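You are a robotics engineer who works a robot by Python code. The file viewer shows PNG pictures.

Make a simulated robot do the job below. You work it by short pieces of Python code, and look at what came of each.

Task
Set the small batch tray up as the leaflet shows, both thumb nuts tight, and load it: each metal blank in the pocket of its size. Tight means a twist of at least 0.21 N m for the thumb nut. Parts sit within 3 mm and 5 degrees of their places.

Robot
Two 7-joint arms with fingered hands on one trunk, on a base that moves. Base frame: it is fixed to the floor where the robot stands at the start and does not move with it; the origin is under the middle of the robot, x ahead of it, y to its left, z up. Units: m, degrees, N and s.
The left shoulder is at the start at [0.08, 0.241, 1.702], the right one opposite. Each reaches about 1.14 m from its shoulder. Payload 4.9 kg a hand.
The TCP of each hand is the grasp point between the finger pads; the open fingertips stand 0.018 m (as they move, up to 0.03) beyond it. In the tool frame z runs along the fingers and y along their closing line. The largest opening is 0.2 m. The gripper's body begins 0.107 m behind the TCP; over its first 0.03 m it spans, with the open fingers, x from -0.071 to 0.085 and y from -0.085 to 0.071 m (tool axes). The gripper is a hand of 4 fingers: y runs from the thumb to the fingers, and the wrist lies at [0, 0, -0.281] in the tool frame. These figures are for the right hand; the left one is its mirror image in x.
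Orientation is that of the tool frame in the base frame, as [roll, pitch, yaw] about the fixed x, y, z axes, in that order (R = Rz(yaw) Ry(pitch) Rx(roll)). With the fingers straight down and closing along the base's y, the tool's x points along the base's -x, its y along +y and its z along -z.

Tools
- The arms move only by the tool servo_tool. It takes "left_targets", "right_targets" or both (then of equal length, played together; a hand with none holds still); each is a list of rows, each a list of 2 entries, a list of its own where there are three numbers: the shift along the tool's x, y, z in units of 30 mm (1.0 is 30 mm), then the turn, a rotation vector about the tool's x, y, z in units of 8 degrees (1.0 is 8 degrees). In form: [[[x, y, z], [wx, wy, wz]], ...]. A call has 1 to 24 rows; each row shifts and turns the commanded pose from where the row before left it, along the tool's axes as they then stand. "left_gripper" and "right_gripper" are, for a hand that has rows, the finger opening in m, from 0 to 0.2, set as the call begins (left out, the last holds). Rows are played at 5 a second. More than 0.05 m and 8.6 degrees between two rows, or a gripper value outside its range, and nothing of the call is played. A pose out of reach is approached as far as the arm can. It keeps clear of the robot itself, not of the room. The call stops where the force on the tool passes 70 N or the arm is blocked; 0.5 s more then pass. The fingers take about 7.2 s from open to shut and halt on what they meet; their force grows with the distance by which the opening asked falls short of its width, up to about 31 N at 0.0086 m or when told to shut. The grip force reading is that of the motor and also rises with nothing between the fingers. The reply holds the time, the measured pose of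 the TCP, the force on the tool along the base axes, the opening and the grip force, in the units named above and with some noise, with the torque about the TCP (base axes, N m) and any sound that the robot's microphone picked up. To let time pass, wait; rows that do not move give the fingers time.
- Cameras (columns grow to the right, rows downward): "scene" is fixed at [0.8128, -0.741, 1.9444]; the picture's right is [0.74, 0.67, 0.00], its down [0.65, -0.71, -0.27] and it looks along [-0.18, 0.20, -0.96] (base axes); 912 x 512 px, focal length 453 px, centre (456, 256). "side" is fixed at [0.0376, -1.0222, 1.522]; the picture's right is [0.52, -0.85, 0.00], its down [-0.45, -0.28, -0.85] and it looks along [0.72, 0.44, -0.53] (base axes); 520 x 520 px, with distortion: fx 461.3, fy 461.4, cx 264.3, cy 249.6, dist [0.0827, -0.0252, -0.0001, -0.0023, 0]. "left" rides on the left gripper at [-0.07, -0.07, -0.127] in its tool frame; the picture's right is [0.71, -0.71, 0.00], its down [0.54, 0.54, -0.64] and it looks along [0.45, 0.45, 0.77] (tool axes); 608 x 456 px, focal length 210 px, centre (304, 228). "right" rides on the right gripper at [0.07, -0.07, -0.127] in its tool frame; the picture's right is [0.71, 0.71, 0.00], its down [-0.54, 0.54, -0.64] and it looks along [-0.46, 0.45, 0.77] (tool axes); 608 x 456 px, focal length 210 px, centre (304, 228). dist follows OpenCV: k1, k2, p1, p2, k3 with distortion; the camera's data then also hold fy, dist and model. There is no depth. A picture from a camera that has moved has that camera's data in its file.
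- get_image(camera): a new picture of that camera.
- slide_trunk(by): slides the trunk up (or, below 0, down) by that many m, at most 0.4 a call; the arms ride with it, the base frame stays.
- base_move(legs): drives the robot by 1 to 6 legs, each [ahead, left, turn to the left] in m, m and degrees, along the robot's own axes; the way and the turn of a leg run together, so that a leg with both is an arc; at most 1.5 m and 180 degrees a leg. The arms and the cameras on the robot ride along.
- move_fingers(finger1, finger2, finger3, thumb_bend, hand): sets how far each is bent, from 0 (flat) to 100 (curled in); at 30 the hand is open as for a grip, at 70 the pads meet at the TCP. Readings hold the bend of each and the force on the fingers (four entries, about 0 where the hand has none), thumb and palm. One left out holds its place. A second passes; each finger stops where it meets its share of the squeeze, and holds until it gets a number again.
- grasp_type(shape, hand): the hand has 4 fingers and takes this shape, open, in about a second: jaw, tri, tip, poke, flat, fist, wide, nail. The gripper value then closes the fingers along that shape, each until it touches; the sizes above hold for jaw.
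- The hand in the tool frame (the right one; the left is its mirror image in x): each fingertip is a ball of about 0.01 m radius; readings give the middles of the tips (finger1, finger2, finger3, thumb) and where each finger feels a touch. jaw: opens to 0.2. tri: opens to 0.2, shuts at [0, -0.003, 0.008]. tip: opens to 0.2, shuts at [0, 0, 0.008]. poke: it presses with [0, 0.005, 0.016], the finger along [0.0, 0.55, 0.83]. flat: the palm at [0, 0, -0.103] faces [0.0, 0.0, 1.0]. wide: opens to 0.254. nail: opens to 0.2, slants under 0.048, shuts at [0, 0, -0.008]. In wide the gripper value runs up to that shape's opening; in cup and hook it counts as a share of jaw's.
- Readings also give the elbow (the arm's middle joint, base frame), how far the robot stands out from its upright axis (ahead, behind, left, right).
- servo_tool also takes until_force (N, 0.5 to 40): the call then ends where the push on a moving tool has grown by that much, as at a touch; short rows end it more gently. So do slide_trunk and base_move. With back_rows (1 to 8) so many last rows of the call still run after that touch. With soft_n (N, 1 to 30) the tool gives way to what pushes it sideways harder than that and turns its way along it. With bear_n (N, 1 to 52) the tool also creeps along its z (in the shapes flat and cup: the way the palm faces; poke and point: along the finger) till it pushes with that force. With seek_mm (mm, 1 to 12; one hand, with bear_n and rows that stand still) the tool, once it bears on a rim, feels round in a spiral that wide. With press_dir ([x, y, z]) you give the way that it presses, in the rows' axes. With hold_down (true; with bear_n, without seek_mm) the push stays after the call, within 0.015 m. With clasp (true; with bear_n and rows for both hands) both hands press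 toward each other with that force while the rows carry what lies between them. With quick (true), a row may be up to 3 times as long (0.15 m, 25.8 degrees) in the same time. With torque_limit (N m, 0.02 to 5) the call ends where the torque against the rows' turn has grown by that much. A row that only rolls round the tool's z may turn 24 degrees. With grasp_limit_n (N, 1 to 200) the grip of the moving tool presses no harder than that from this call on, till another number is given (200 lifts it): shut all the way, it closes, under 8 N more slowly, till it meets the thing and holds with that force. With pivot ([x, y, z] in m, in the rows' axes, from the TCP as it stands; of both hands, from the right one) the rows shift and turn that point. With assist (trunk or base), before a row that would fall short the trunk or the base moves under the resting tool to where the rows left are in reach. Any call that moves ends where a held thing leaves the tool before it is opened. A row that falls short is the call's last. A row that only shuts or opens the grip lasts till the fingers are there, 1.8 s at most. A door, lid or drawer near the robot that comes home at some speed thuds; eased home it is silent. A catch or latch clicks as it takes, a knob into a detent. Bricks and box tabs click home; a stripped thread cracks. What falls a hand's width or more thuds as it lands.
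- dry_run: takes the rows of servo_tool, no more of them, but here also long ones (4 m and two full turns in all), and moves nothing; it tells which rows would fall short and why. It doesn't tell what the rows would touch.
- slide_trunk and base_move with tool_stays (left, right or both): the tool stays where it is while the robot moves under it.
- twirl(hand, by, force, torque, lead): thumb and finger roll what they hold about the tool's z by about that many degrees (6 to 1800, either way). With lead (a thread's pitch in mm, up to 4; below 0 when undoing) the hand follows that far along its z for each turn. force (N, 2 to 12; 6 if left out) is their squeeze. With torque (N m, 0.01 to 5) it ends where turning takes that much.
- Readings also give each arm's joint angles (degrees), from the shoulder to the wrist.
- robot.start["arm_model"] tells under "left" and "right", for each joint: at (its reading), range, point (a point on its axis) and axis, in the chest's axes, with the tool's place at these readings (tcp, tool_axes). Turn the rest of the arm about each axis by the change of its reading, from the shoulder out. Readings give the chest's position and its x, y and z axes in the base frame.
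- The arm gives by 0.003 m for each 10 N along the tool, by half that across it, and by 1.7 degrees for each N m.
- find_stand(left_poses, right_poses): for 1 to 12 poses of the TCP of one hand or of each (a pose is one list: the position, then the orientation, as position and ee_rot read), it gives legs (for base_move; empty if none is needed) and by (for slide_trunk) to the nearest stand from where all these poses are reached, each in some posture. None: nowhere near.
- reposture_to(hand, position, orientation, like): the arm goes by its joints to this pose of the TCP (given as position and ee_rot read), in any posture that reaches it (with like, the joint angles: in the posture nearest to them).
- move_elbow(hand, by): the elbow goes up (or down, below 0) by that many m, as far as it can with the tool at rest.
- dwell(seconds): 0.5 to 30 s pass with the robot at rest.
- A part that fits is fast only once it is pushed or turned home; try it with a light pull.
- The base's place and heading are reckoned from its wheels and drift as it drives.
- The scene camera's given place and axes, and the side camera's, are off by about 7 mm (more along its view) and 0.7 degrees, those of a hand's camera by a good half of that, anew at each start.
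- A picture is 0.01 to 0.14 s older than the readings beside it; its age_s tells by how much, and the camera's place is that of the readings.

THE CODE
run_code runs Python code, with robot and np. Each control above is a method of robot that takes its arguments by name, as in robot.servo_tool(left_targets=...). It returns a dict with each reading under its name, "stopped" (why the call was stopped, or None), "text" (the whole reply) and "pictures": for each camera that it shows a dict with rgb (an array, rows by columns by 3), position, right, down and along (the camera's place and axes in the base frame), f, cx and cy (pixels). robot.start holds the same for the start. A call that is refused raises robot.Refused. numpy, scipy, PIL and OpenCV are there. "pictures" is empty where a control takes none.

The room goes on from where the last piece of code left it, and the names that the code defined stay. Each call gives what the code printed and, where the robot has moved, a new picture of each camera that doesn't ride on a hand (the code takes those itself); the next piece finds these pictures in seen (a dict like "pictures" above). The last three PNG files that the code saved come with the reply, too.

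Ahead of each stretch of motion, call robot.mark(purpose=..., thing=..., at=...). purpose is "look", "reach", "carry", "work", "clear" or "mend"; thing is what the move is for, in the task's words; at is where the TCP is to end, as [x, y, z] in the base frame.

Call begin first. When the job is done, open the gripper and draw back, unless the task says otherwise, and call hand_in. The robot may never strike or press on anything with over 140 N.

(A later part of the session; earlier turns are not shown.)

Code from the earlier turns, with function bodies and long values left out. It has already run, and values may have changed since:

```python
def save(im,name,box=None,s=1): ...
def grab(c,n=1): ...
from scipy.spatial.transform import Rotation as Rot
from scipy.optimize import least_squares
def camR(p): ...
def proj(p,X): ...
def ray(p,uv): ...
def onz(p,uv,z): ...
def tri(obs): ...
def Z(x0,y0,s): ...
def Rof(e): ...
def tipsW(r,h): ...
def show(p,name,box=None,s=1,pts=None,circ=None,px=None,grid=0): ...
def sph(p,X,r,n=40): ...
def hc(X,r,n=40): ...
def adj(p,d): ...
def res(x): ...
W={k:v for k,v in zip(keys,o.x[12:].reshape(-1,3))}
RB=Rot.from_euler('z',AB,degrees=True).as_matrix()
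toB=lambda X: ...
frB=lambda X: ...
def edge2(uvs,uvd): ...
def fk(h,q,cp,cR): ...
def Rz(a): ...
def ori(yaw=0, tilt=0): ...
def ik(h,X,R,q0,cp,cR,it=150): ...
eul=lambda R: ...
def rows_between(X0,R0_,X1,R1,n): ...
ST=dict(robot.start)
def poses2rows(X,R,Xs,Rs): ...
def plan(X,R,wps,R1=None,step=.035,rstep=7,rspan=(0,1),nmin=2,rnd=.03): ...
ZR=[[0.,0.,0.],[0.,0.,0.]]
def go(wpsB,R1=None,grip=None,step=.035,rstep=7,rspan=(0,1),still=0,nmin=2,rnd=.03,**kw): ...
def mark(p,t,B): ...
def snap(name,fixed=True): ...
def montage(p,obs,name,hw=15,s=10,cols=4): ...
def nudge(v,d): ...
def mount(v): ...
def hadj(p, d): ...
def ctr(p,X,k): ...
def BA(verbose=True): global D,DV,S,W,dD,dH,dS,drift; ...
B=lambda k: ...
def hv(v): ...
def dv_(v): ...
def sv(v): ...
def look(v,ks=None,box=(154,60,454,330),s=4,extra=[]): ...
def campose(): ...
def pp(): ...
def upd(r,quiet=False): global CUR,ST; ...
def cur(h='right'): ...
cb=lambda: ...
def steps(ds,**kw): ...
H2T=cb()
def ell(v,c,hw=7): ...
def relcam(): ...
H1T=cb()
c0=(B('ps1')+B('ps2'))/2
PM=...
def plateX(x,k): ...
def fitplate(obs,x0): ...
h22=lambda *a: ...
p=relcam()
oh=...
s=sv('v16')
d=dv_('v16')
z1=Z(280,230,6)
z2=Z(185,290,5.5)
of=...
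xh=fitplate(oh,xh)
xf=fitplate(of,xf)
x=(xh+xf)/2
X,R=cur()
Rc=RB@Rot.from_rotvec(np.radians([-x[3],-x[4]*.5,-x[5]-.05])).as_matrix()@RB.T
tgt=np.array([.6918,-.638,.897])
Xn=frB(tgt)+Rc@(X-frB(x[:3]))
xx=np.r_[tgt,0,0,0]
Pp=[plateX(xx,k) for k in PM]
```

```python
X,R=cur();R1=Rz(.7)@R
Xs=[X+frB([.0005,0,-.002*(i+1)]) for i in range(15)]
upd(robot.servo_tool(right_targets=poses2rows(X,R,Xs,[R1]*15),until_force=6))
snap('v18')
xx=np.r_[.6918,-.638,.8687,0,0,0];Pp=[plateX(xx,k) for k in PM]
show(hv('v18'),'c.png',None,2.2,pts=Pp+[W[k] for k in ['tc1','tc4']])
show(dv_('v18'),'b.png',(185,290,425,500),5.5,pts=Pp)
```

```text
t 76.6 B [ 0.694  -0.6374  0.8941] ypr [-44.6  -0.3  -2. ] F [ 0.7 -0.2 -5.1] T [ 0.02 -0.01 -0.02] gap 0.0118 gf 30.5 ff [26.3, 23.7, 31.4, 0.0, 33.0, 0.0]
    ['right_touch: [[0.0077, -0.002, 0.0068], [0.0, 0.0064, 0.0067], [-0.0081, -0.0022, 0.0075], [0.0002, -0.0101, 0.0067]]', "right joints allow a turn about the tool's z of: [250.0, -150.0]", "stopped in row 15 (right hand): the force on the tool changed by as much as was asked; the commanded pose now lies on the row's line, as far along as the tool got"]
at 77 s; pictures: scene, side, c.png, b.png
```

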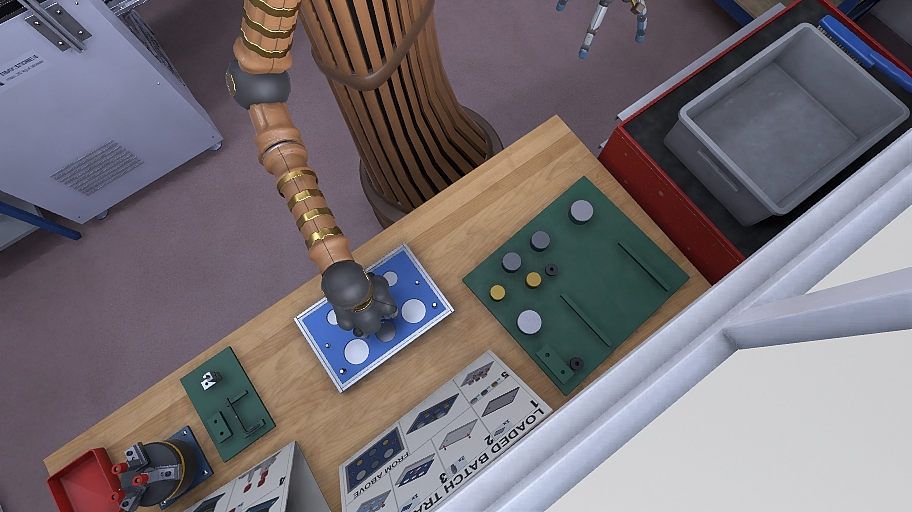

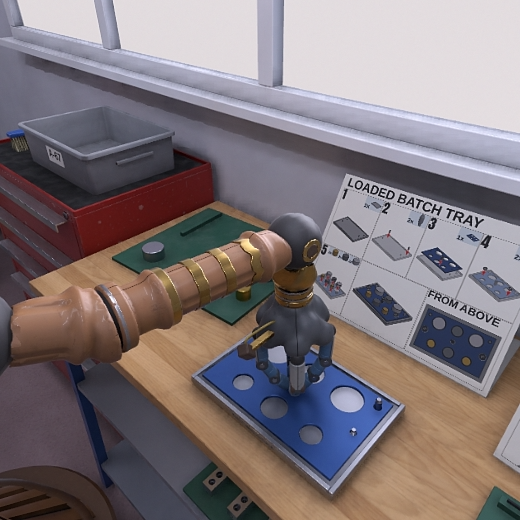

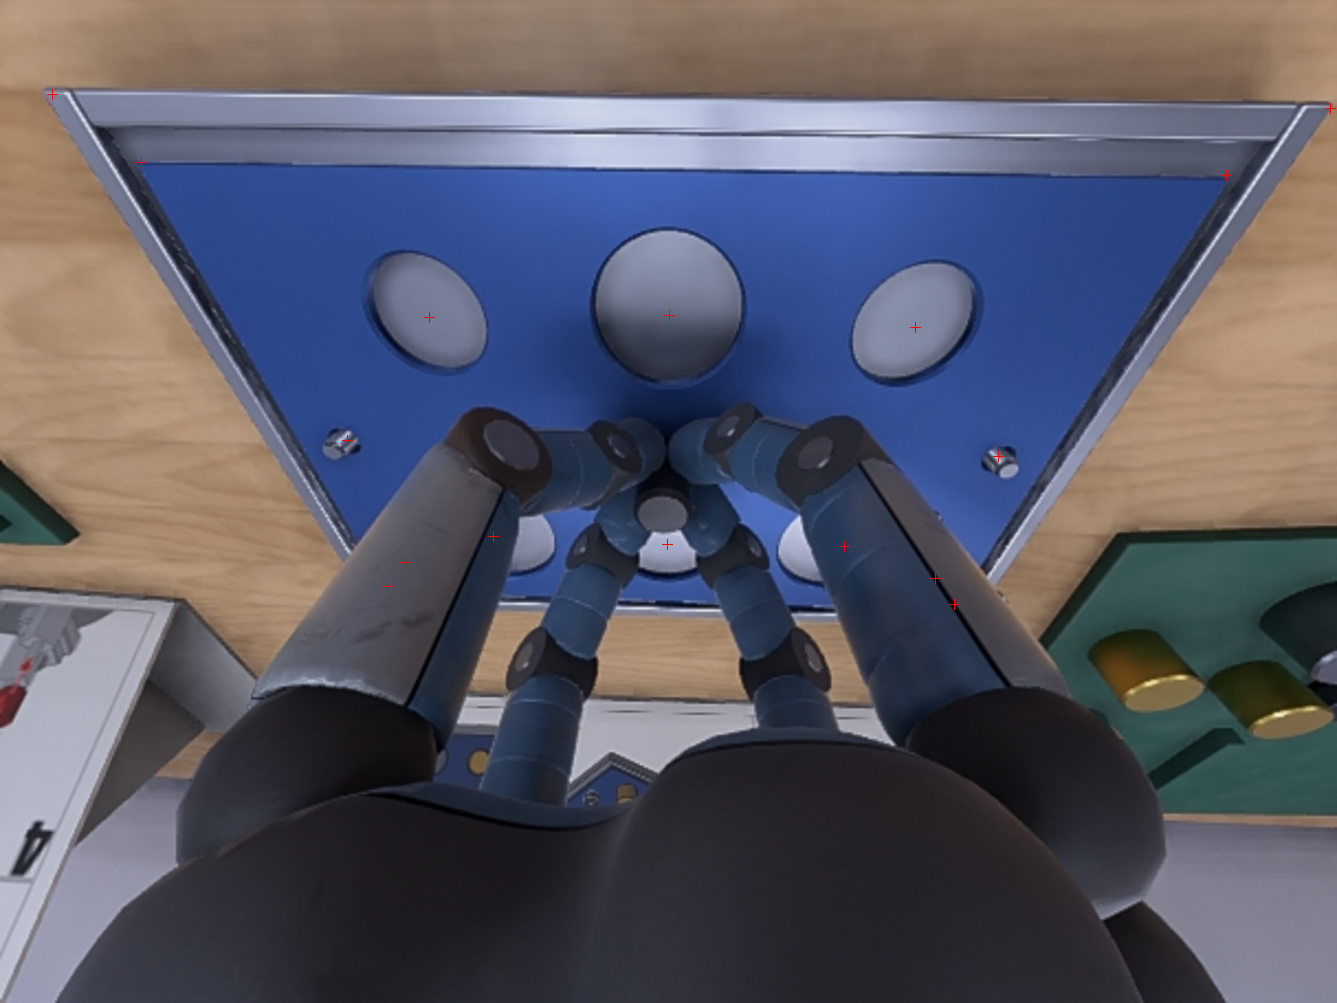

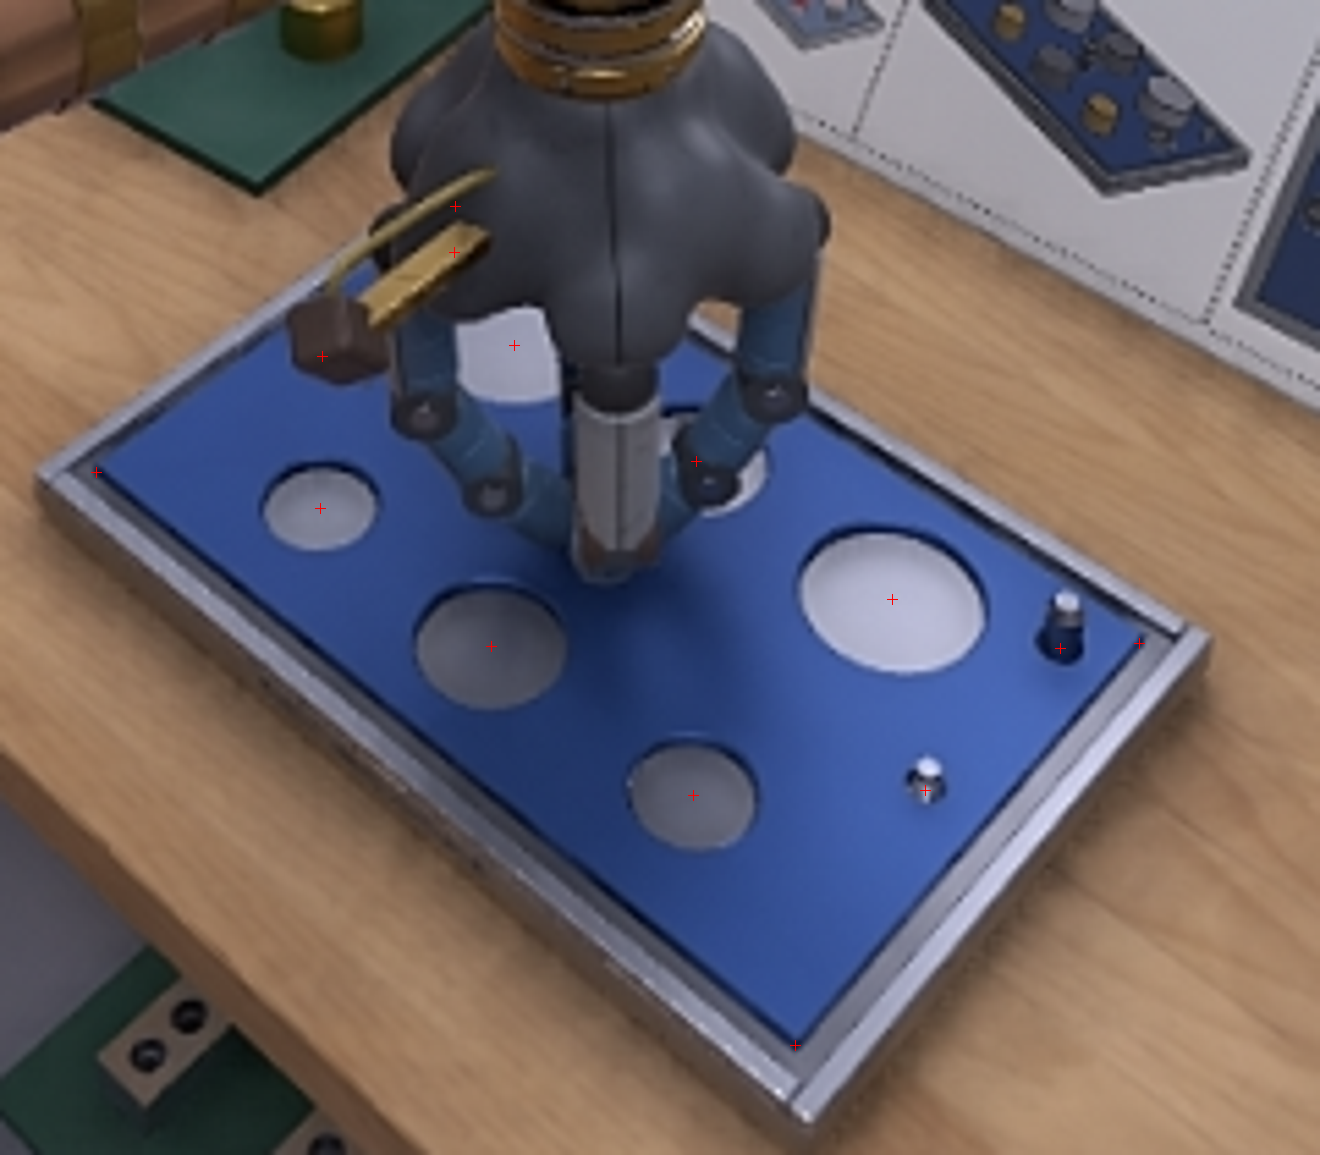

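```python
mark('work','pocket plate',cb()-[0,0,.001])
steps([[0,0,-.002]]*4+[[0,0,0]])
PT=cb()
mark('clear','pocket plate',cb()+[0,0,.05])
upd(robot.servo_tool(right_targets=[[[0,0,-.005/.03],[0,0,0]],ZR,ZR,ZR],right_gripper=0.04))
mark('reach','thumb nut',B('n1')+[0,0,.004])
go([cb()+[0,0,.07],B('n1')+[-.02,-.05,.085],B('n1')+[0,0,.05]],ori(-50.7,0),rspan=(.1,.9),rnd=.05,step=.04)
look('v19')
show(dv_('v19'),'c.png',(185,290,425,500),5.5,pts=Pp)
```

```text
t 78.1 B [ 0.6938 -0.6372  0.8942] ypr [-44.6  -0.5  -2.2] F [ 2.5 -1.  12.6] T [-0.04 -0.01  0.  ] gap 0.0118 gf 30.7 ff [27.5, 25.5, 33.6, 0.1, 34.9, 0.0]
    ['right_touch: [[0.0078, -0.0017, 0.007], [-0.0002, 0.0065, 0.0071], [-0.0082, -0.0019, 0.0077], [0.0003, -0.0107, 0.0063]]', "right joints allow a turn about the tool's z of: [250.0, -150.0]"]
t 79.4 B [ 0.6927 -0.6383  0.8923] ypr [-44.6  -0.3  -2. ] F [-0.2 -0.7  1.3] T [ 0.04 -0.01  0.  ] gap 0.0395 gf 0.1 ff [0.5, 0.7, 0.0, 0.0, 0.0, 0.0]
    ['right_touch: [[0.0274, 0.0064, 0.0187], [0.0065, 0.0268, 0.0188], -, -]', "right joints allow a turn about the tool's z of: [250.0, -150.0]"]
t 83.9 B [ 0.8563 -0.2332  0.9217] ypr [-50.6  -0.1   0.2] F [ 0.6 -0.1 -0.1] T [ 0.02 -0.01 -0.01] gap 0.0386 gf 0.1 ff [0.0, 0.0, 0.1, 0.1, 0.1, 0.0]
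    ["right joints allow a turn about the tool's z of: [180.0, -190.0]"]
mount [ 0.0704 -0.0701 -0.1289]
at 84 s; pictures: scene, side, a.png, b.png, c.png
```

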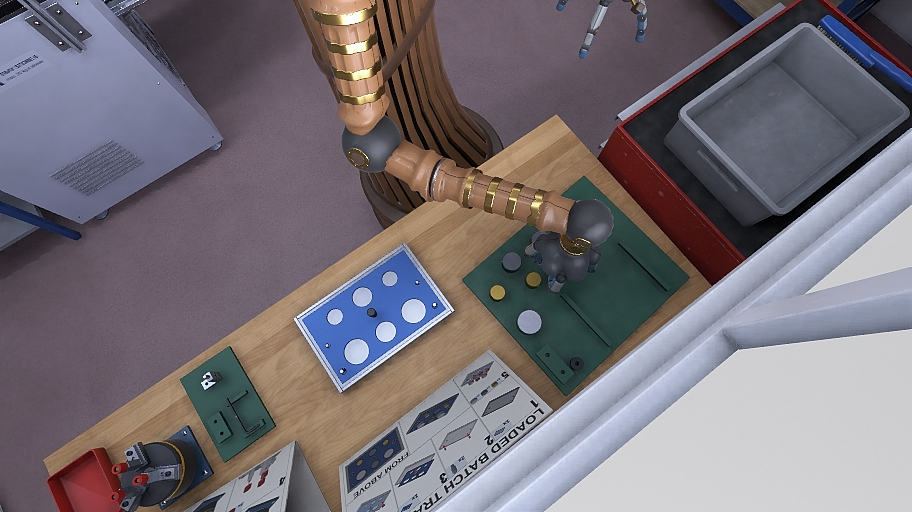

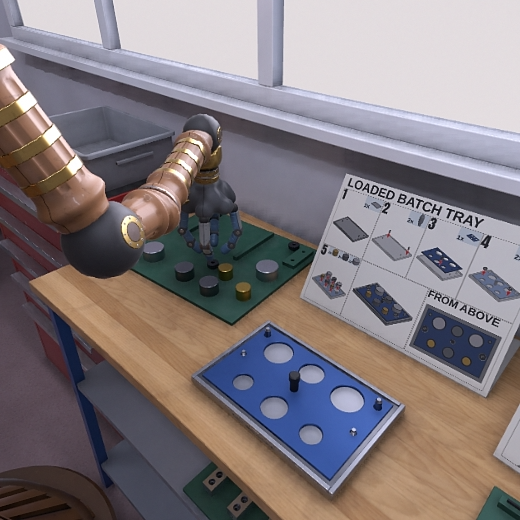

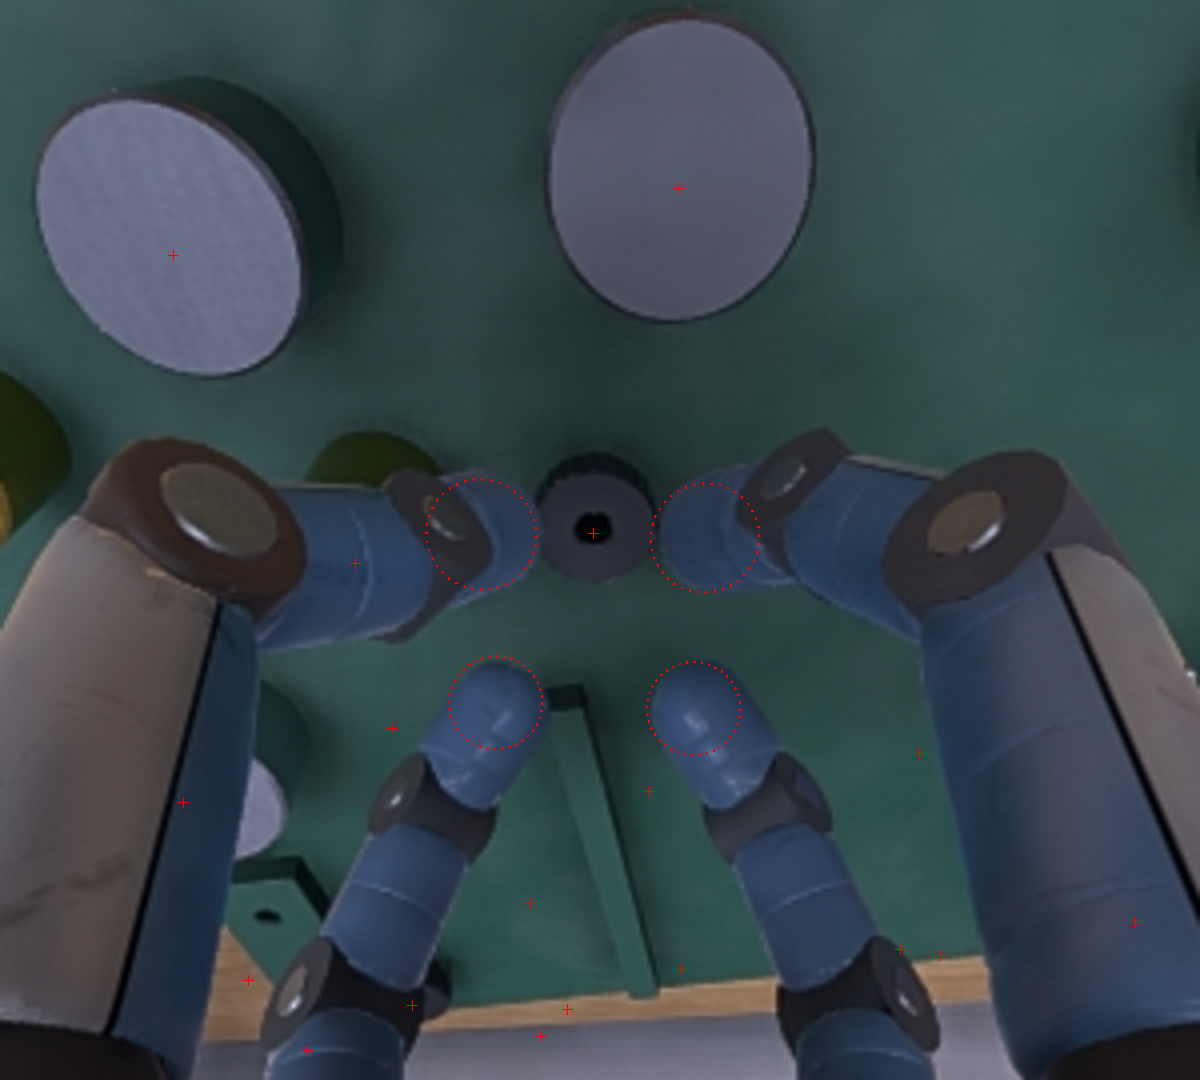

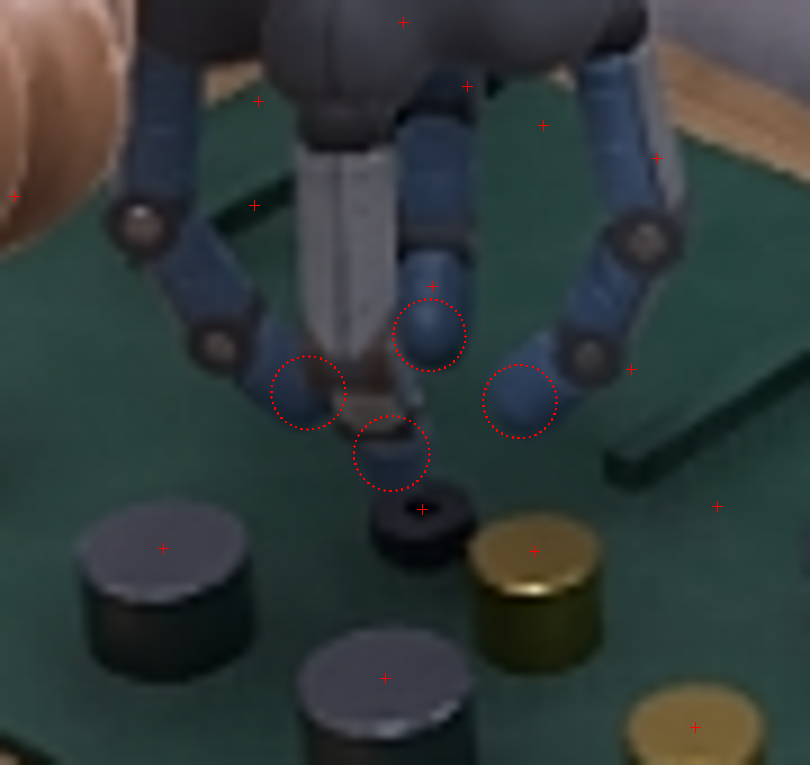

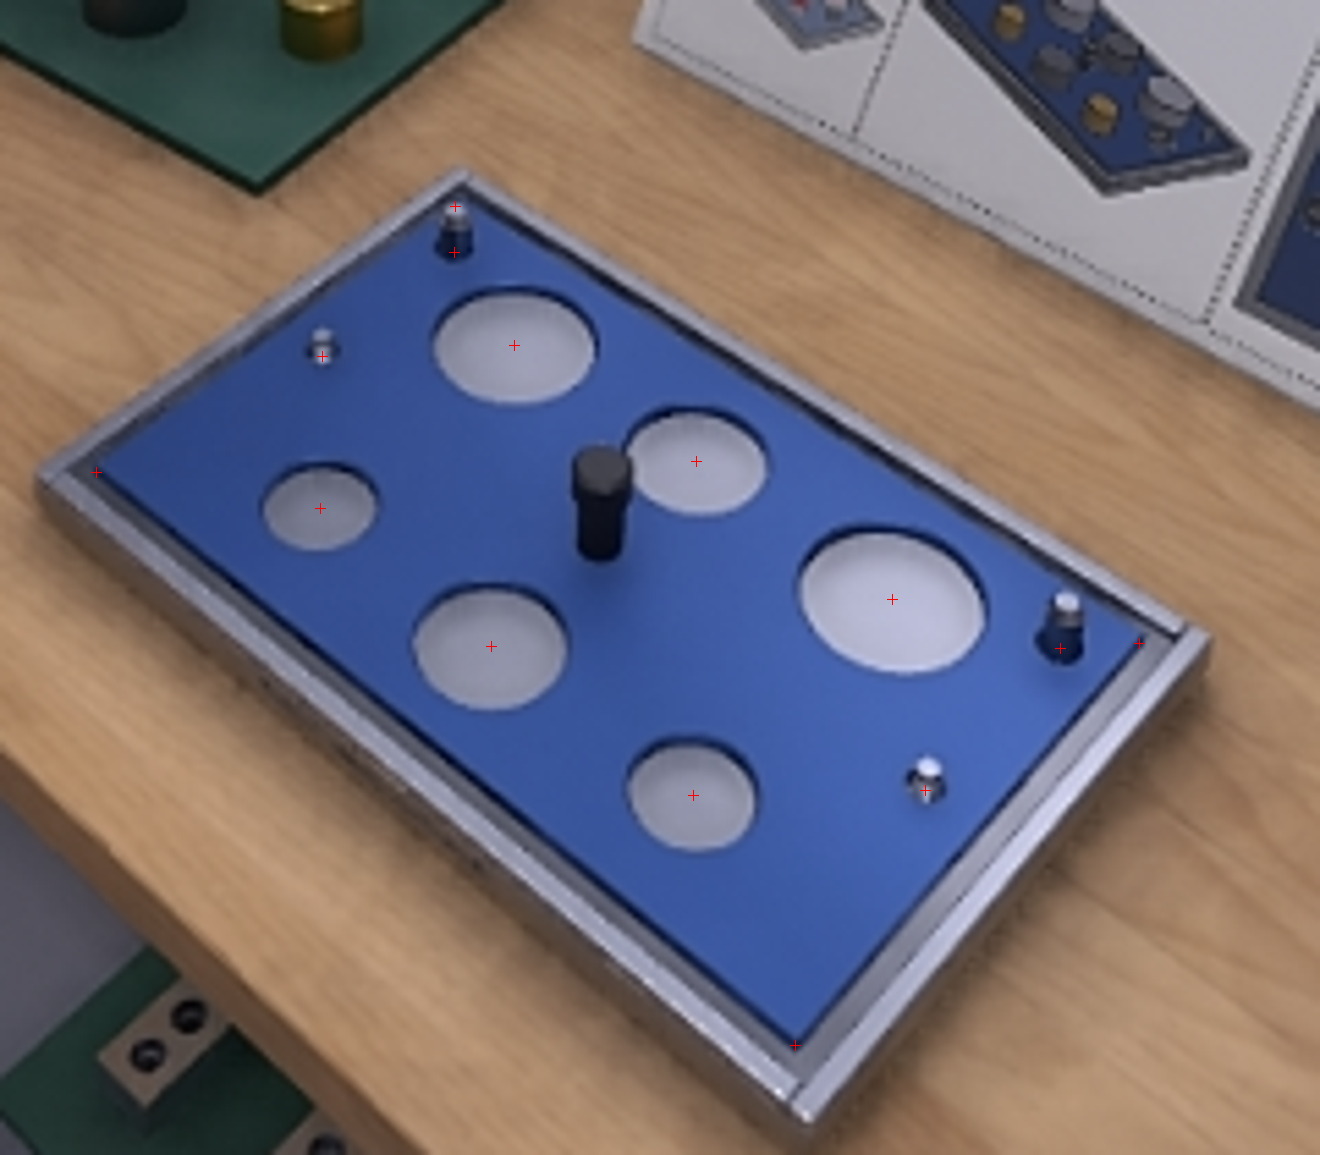

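```python
zz=Z(154,60,4)
k=toB(onz(relcam(),zz(593,528),.8753));print(k,B('n1'))
g=np.r_[(k[:2]+B('n1')[:2])/2,.8805]
go([g+[0,0,.028],g],ori(-50.7,0),step=.012,until_force=5)
upd(robot.servo_tool(right_targets=[ZR],right_gripper=0.0,grasp_limit_n=14))
G4=cur()
look('v20',['n1'])
```

```text
[ 0.8549 -0.2341  0.8753] [ 0.8569 -0.2337  0.8749]
t 86.2 B [ 0.8557 -0.233   0.8828] ypr [-50.6   0.3  -0.2] F [ 0.4 -0.7 -0.2] T [-0.03 -0.01 -0.03] gap 0.0386 gf 0.0 ff [0.1, 0.0, 0.1, 0.1, 0.1, 0.1]
    ["right joints allow a turn about the tool's z of: [180.0, -190.0]"]
t 87.7 B [ 0.8557 -0.2331  0.8828] ypr [-50.7   0.2  -0.2] F [ 0.5  0.  -0.7] T [0.01 0.   0.01] gap 0.0232 gf 14.3 ff [13.2, 13.3, 13.4, 0.0, 13.8, 0.0]
    ['right_touch: [[0.0134, -0.0009, 0.0082], [0.0014, 0.0146, 0.008], [-0.0149, 0.0013, 0.0078], [-0.0001, -0.0137, 0.0076]]', "right joints allow a turn about the tool's z of: [180.0, -190.0]"]
mount [ 0.0702 -0.0694 -0.1275]
at 88 s; pictures: scene, side, a.png, b.png
```

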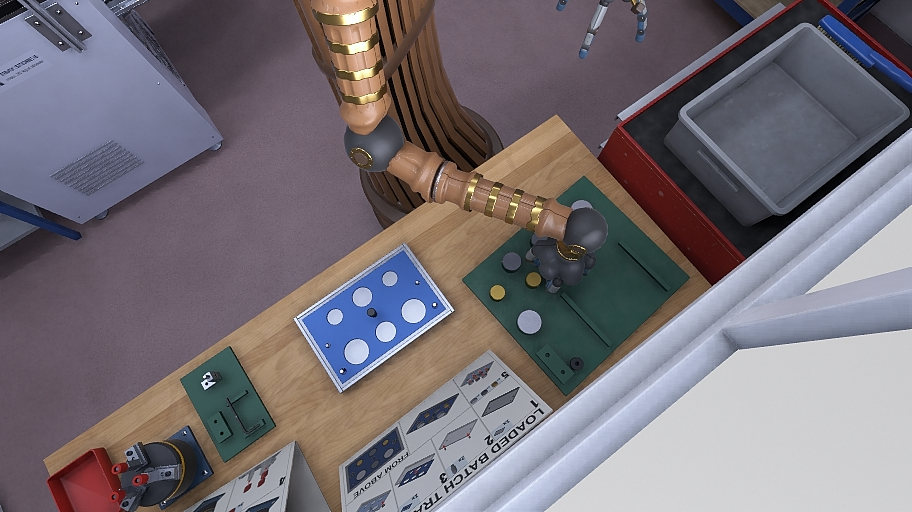

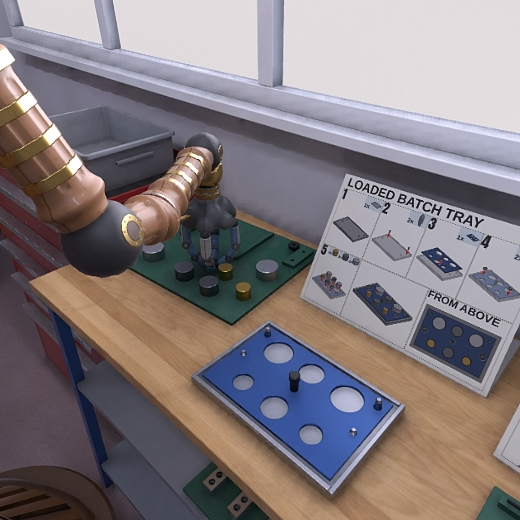

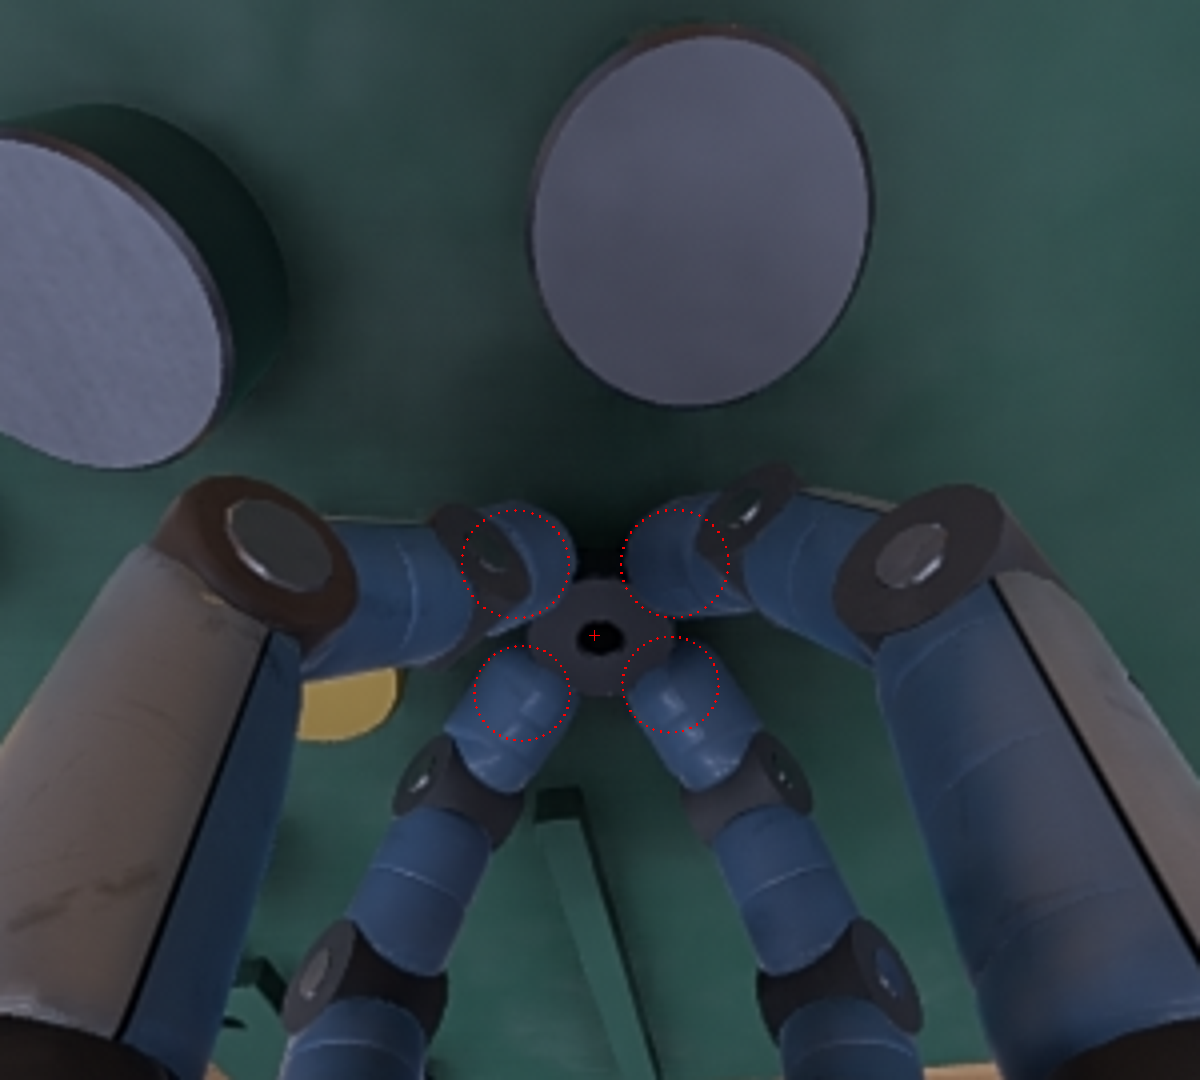

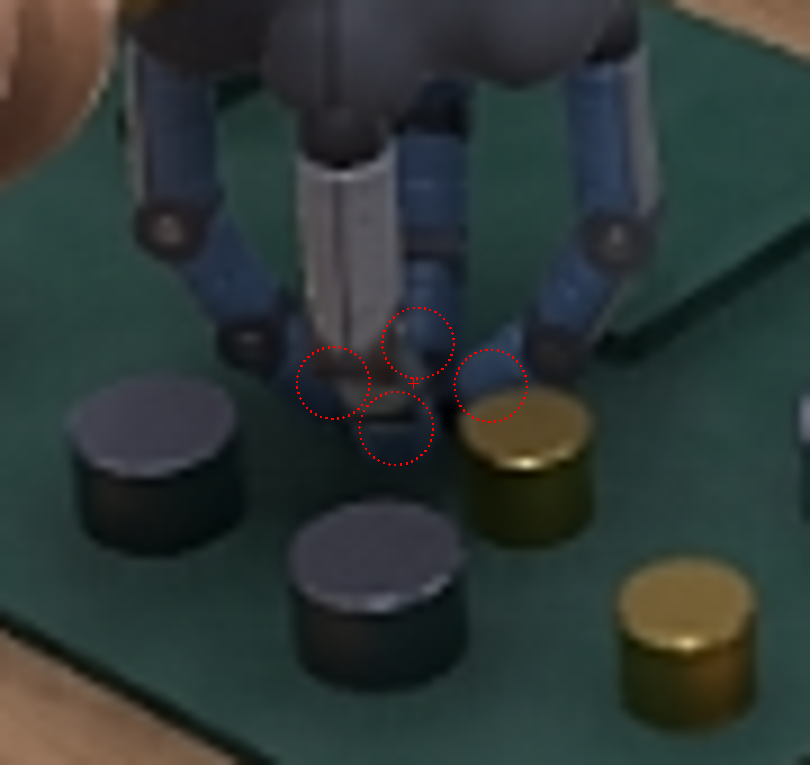

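```python
s2=np.array([.6918,-.7643,.8772]);s1=np.array([.6918,-.5123,.8772])
mark('carry','thumb nut',s2+[0,0,.025])
go([cb()+[0,0,.075],[.70,-.68,.965],s2+[0,0,.048]],ori(0,0),rspan=(.12,.9),rnd=.05,step=.04,still=1)
print(ST['right_joint angles'])
look('v21',['st2'])
```

```text
t 92.5 B [ 0.6925 -0.7652  0.9252] ypr [-0.  -0.2 -0.2] F [ 0.4 -0.3 -0.6] T [-0.01  0.03  0.02] gap 0.0236 gf 13.9 ff [12.9, 12.5, 13.2, 0.0, 14.3, 0.0]
    ['right_touch: [[0.0135, -0.0013, 0.008], [0.0003, 0.0144, 0.0081], [-0.0144, 0.0011, 0.0088], [-0.0001, -0.0144, 0.008]]', "right joints allow a turn about the tool's z of: [300.0, -80.0]"]
[-45.9, -52.2, 74.5, 90.0, 50.9, -77.5, -97.5]
mount [ 0.069  -0.0689 -0.1273]
at 92 s; pictures: scene, side, a.png, b.png
```

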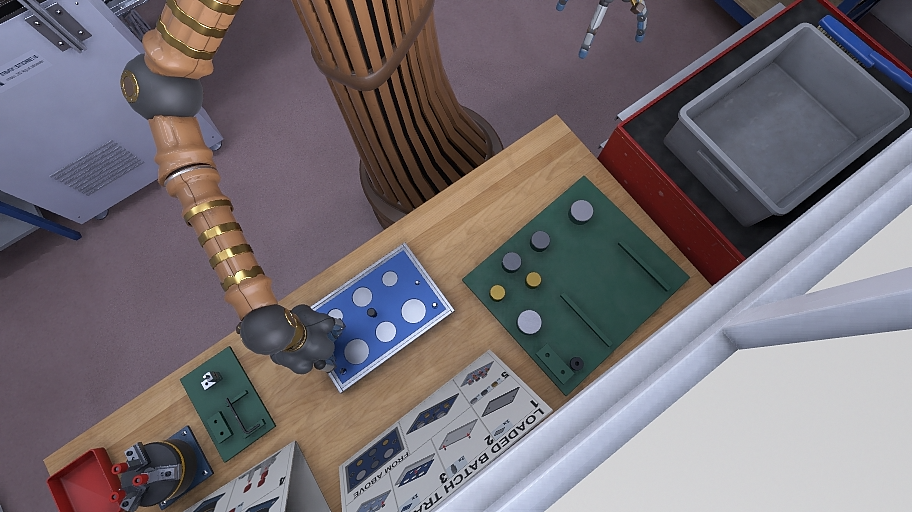

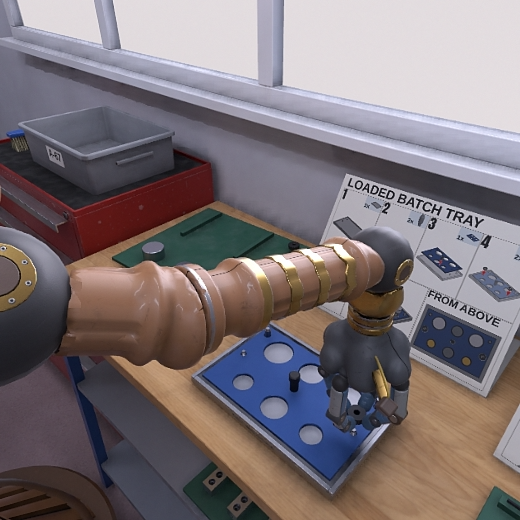

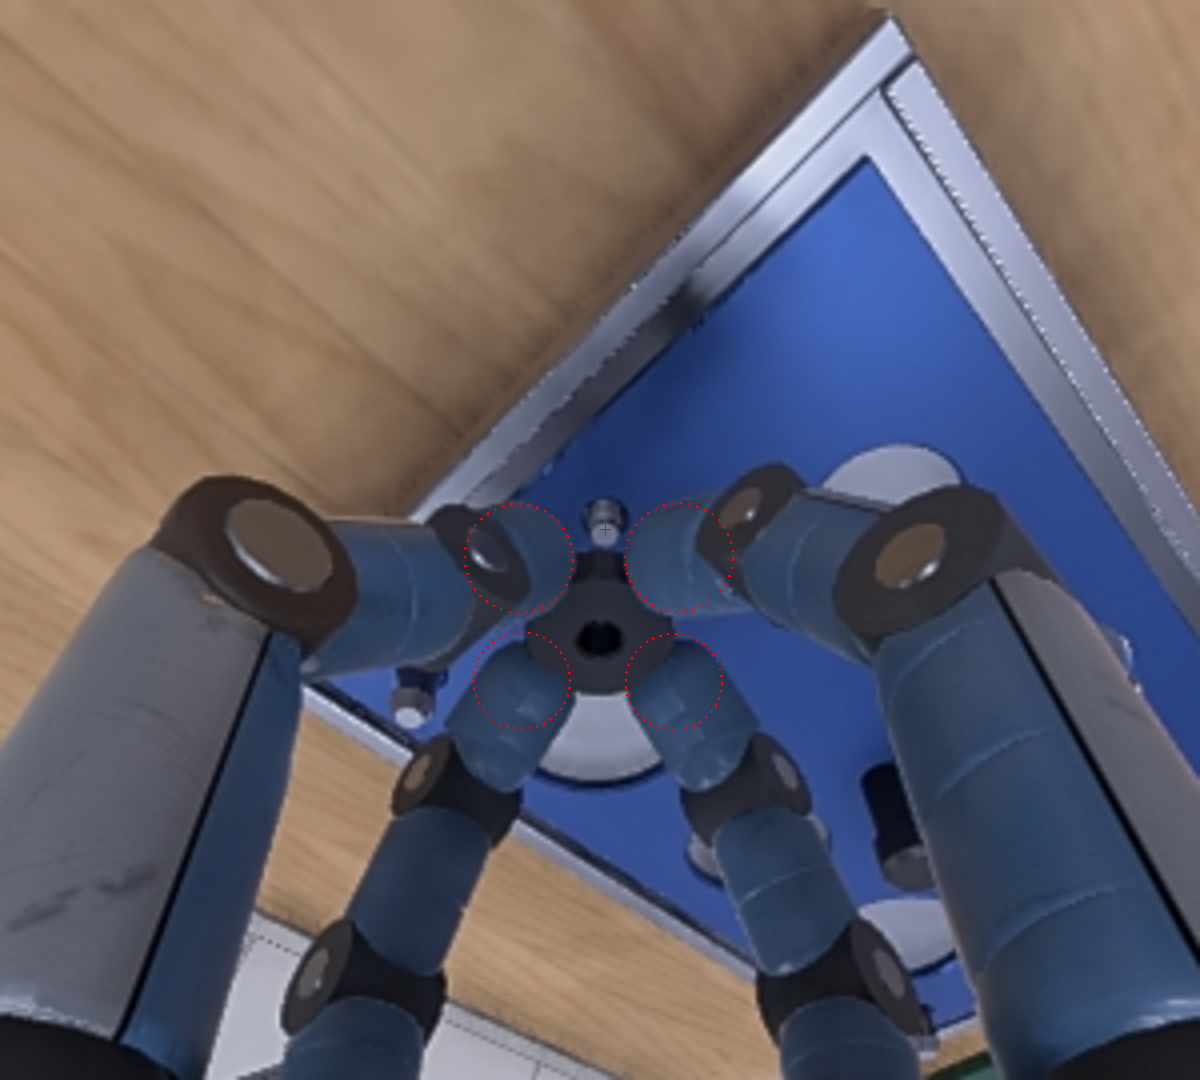

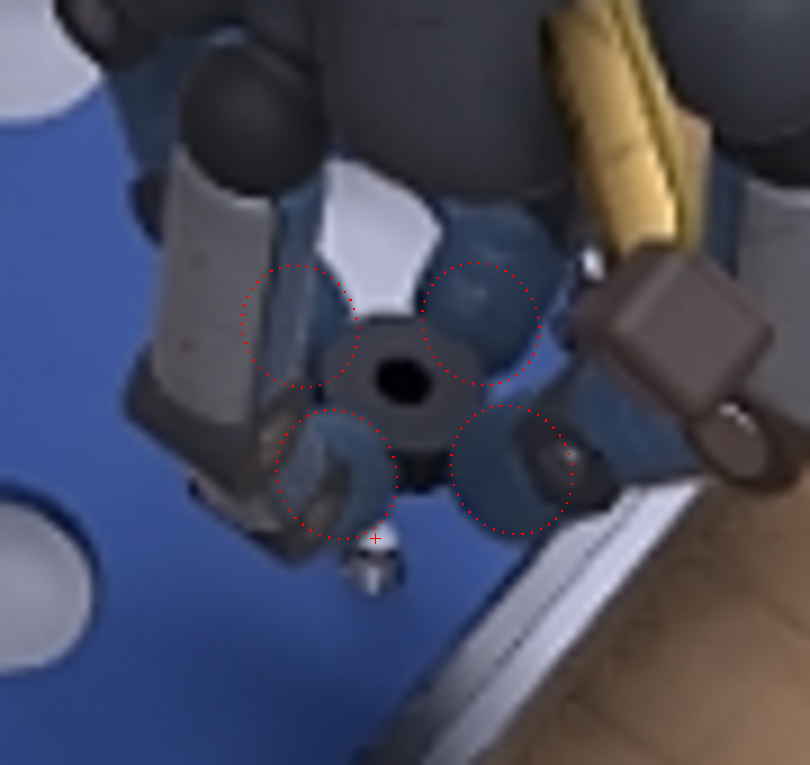

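```python
zz=Z(154,60,4);p=relcam();zn=cb()[2]-.0079
nu=toB(onz(p,zz(600,638),zn));su=toB(onz(p,zz(605,533),.8772));print(nu,su,su-nu)
d=dv_('v21');c=proj(d,cur()[0]);z2=Z(int(c[0]-45),int(c[1]-40),9)
nu2=toB(onz(d,z2(404,380),zn));su2=toB(onz(d,z2(378,536),.8772));print(nu2,su2,su2-nu2)
e=((su-nu)*2+(su2-nu2))/3
T2=cb()+[e[0],e[1],0];print(T2)
go([np.r_[T2[:2],.908]],ori(0,0),step=.01,still=1)
e=T2-cb()
steps([[e[0],e[1],-.001]]+[[0,0,-.001]]*13,until_force=3)
look('v22',['st2'])
```

```text
[ 0.6935 -0.7637  0.9173] [ 0.6922 -0.7635  0.8772] [-0.0013  0.0002 -0.0401]
[ 0.6945 -0.7635  0.9173] [ 0.6931 -0.7635  0.8772] [-0.0015  0.     -0.0401]
[ 0.6912 -0.7651  0.9252]
t 93.5 B [ 0.69   -0.7643  0.9085] ypr [-0.1  0.3  0.3] F [ 0.4  0.2 -1. ] T [ 0.   -0.01  0.03] gap 0.0236 gf 14.4 ff [12.9, 12.6, 13.1, 0.0, 14.2, 0.1]
    ['right_touch: [[0.0141, -0.001, 0.0085], [0.0001, 0.0151, 0.0077], [-0.0149, 0.0008, 0.008], [0.0, -0.0151, 0.0083]]', "right joints allow a turn about the tool's z of: [300.0, -80.0]"]
t 96.0 B [ 0.6903 -0.7659  0.8994] ypr [-0.1  0.3  0.2] F [-3.  -0.4 -1.8] T [-0.01 -0.01 -0.05] gap 0.0234 gf 13.7 ff [14.1, 12.6, 12.2, 0.1, 14.0, 0.0]
    ['right_touch: [[0.0139, 0.0, 0.0074], [0.0004, 0.0157, 0.0079], [-0.015, 0.0002, 0.0075], [0.0001, -0.0142, 0.0081]]', "right joints allow a turn about the tool's z of: [300.0, -80.0]", "stopped in row 10 (right hand): the force on the tool changed by as much as was asked; the commanded pose now lies on the row's line, as far along as the tool got"]
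mount [ 0.0702 -0.0705 -0.1278]
at 96 s; pictures: scene, side, a.png, b.png
```

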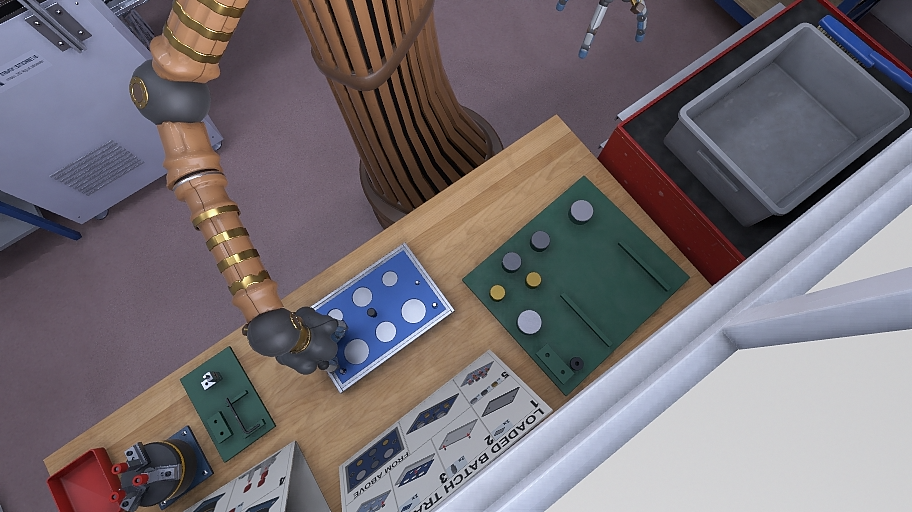

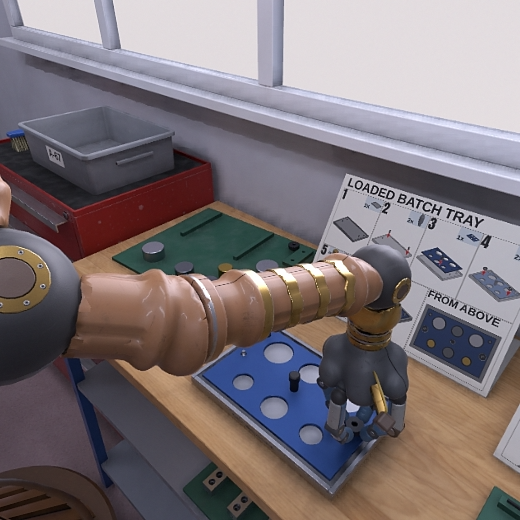

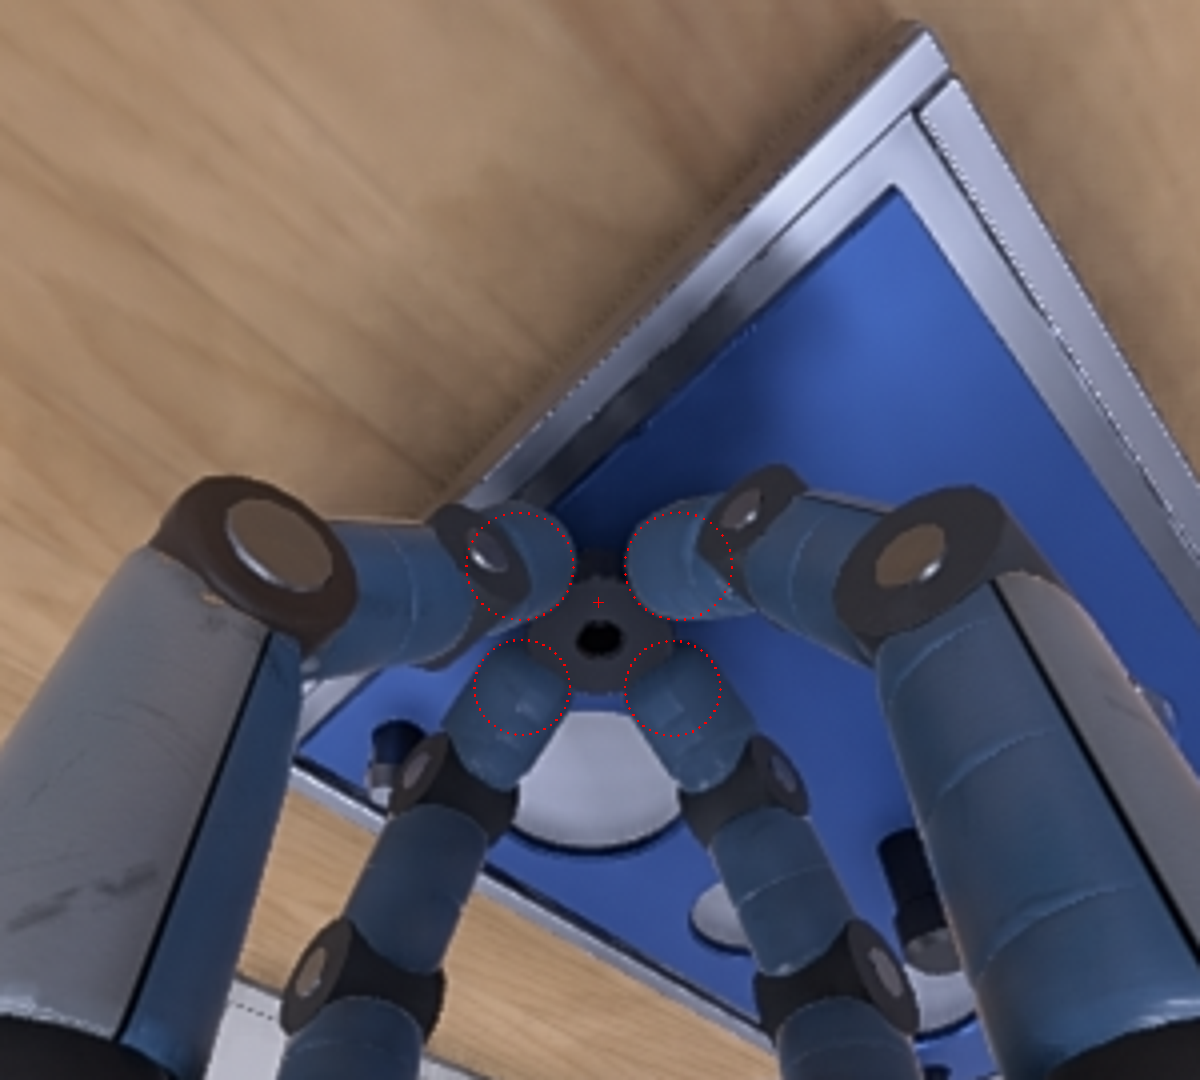

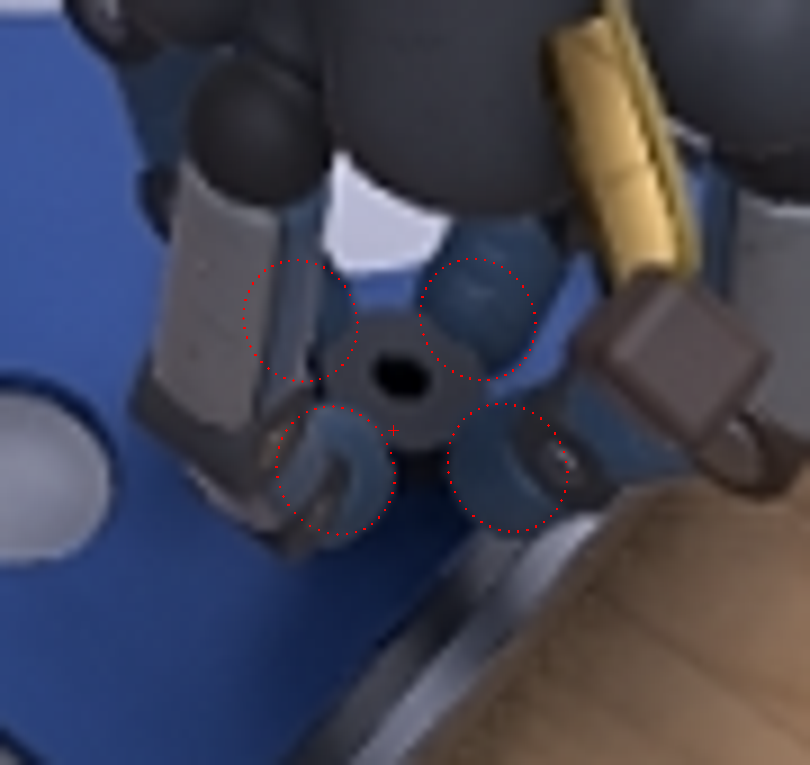

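```python
mark('work','thumb nut',np.r_[T2[:2],.894])
X,R=cur()
rows=[[list(map(float,R.T@frB([-.0004,0,0])/.03)),[0,0,1.]]]+[[[0,0,0],[0,0,2.5]]]*12+[[[0,0,0],[0,0,1.]]]
upd(robot.servo_tool(right_targets=rows,bear_n=3,torque_limit=.18,grasp_limit_n=9))
print(ST['right_joint angles'])
look('v23',['st2'])
```

```text
t 100.2 B [ 0.6921 -0.7659  0.8982] ypr [103.7   0.1   0.4] F [-0.7 -2.9  2.7] T [0.01 0.01 0.02] gap 0.0237 gf 9.1 ff [9.5, 8.5, 7.5, 0.1, 9.4, 0.1]
    ['right_touch: [[0.0137, 0.0002, 0.0074], [0.0001, 0.0151, 0.0075], [-0.0147, 0.0004, 0.0077], [0.0004, -0.0143, 0.0079]]', "right joints allow a turn about the tool's z of: [50.0, -340.0]"]
[-56.9, -16.8, 124.4, 85.8, 14.1, -95.6, 125.9]
mount [ 0.0692 -0.0695 -0.1284]
at 100 s; pictures: scene, side, a.png, b.png
```

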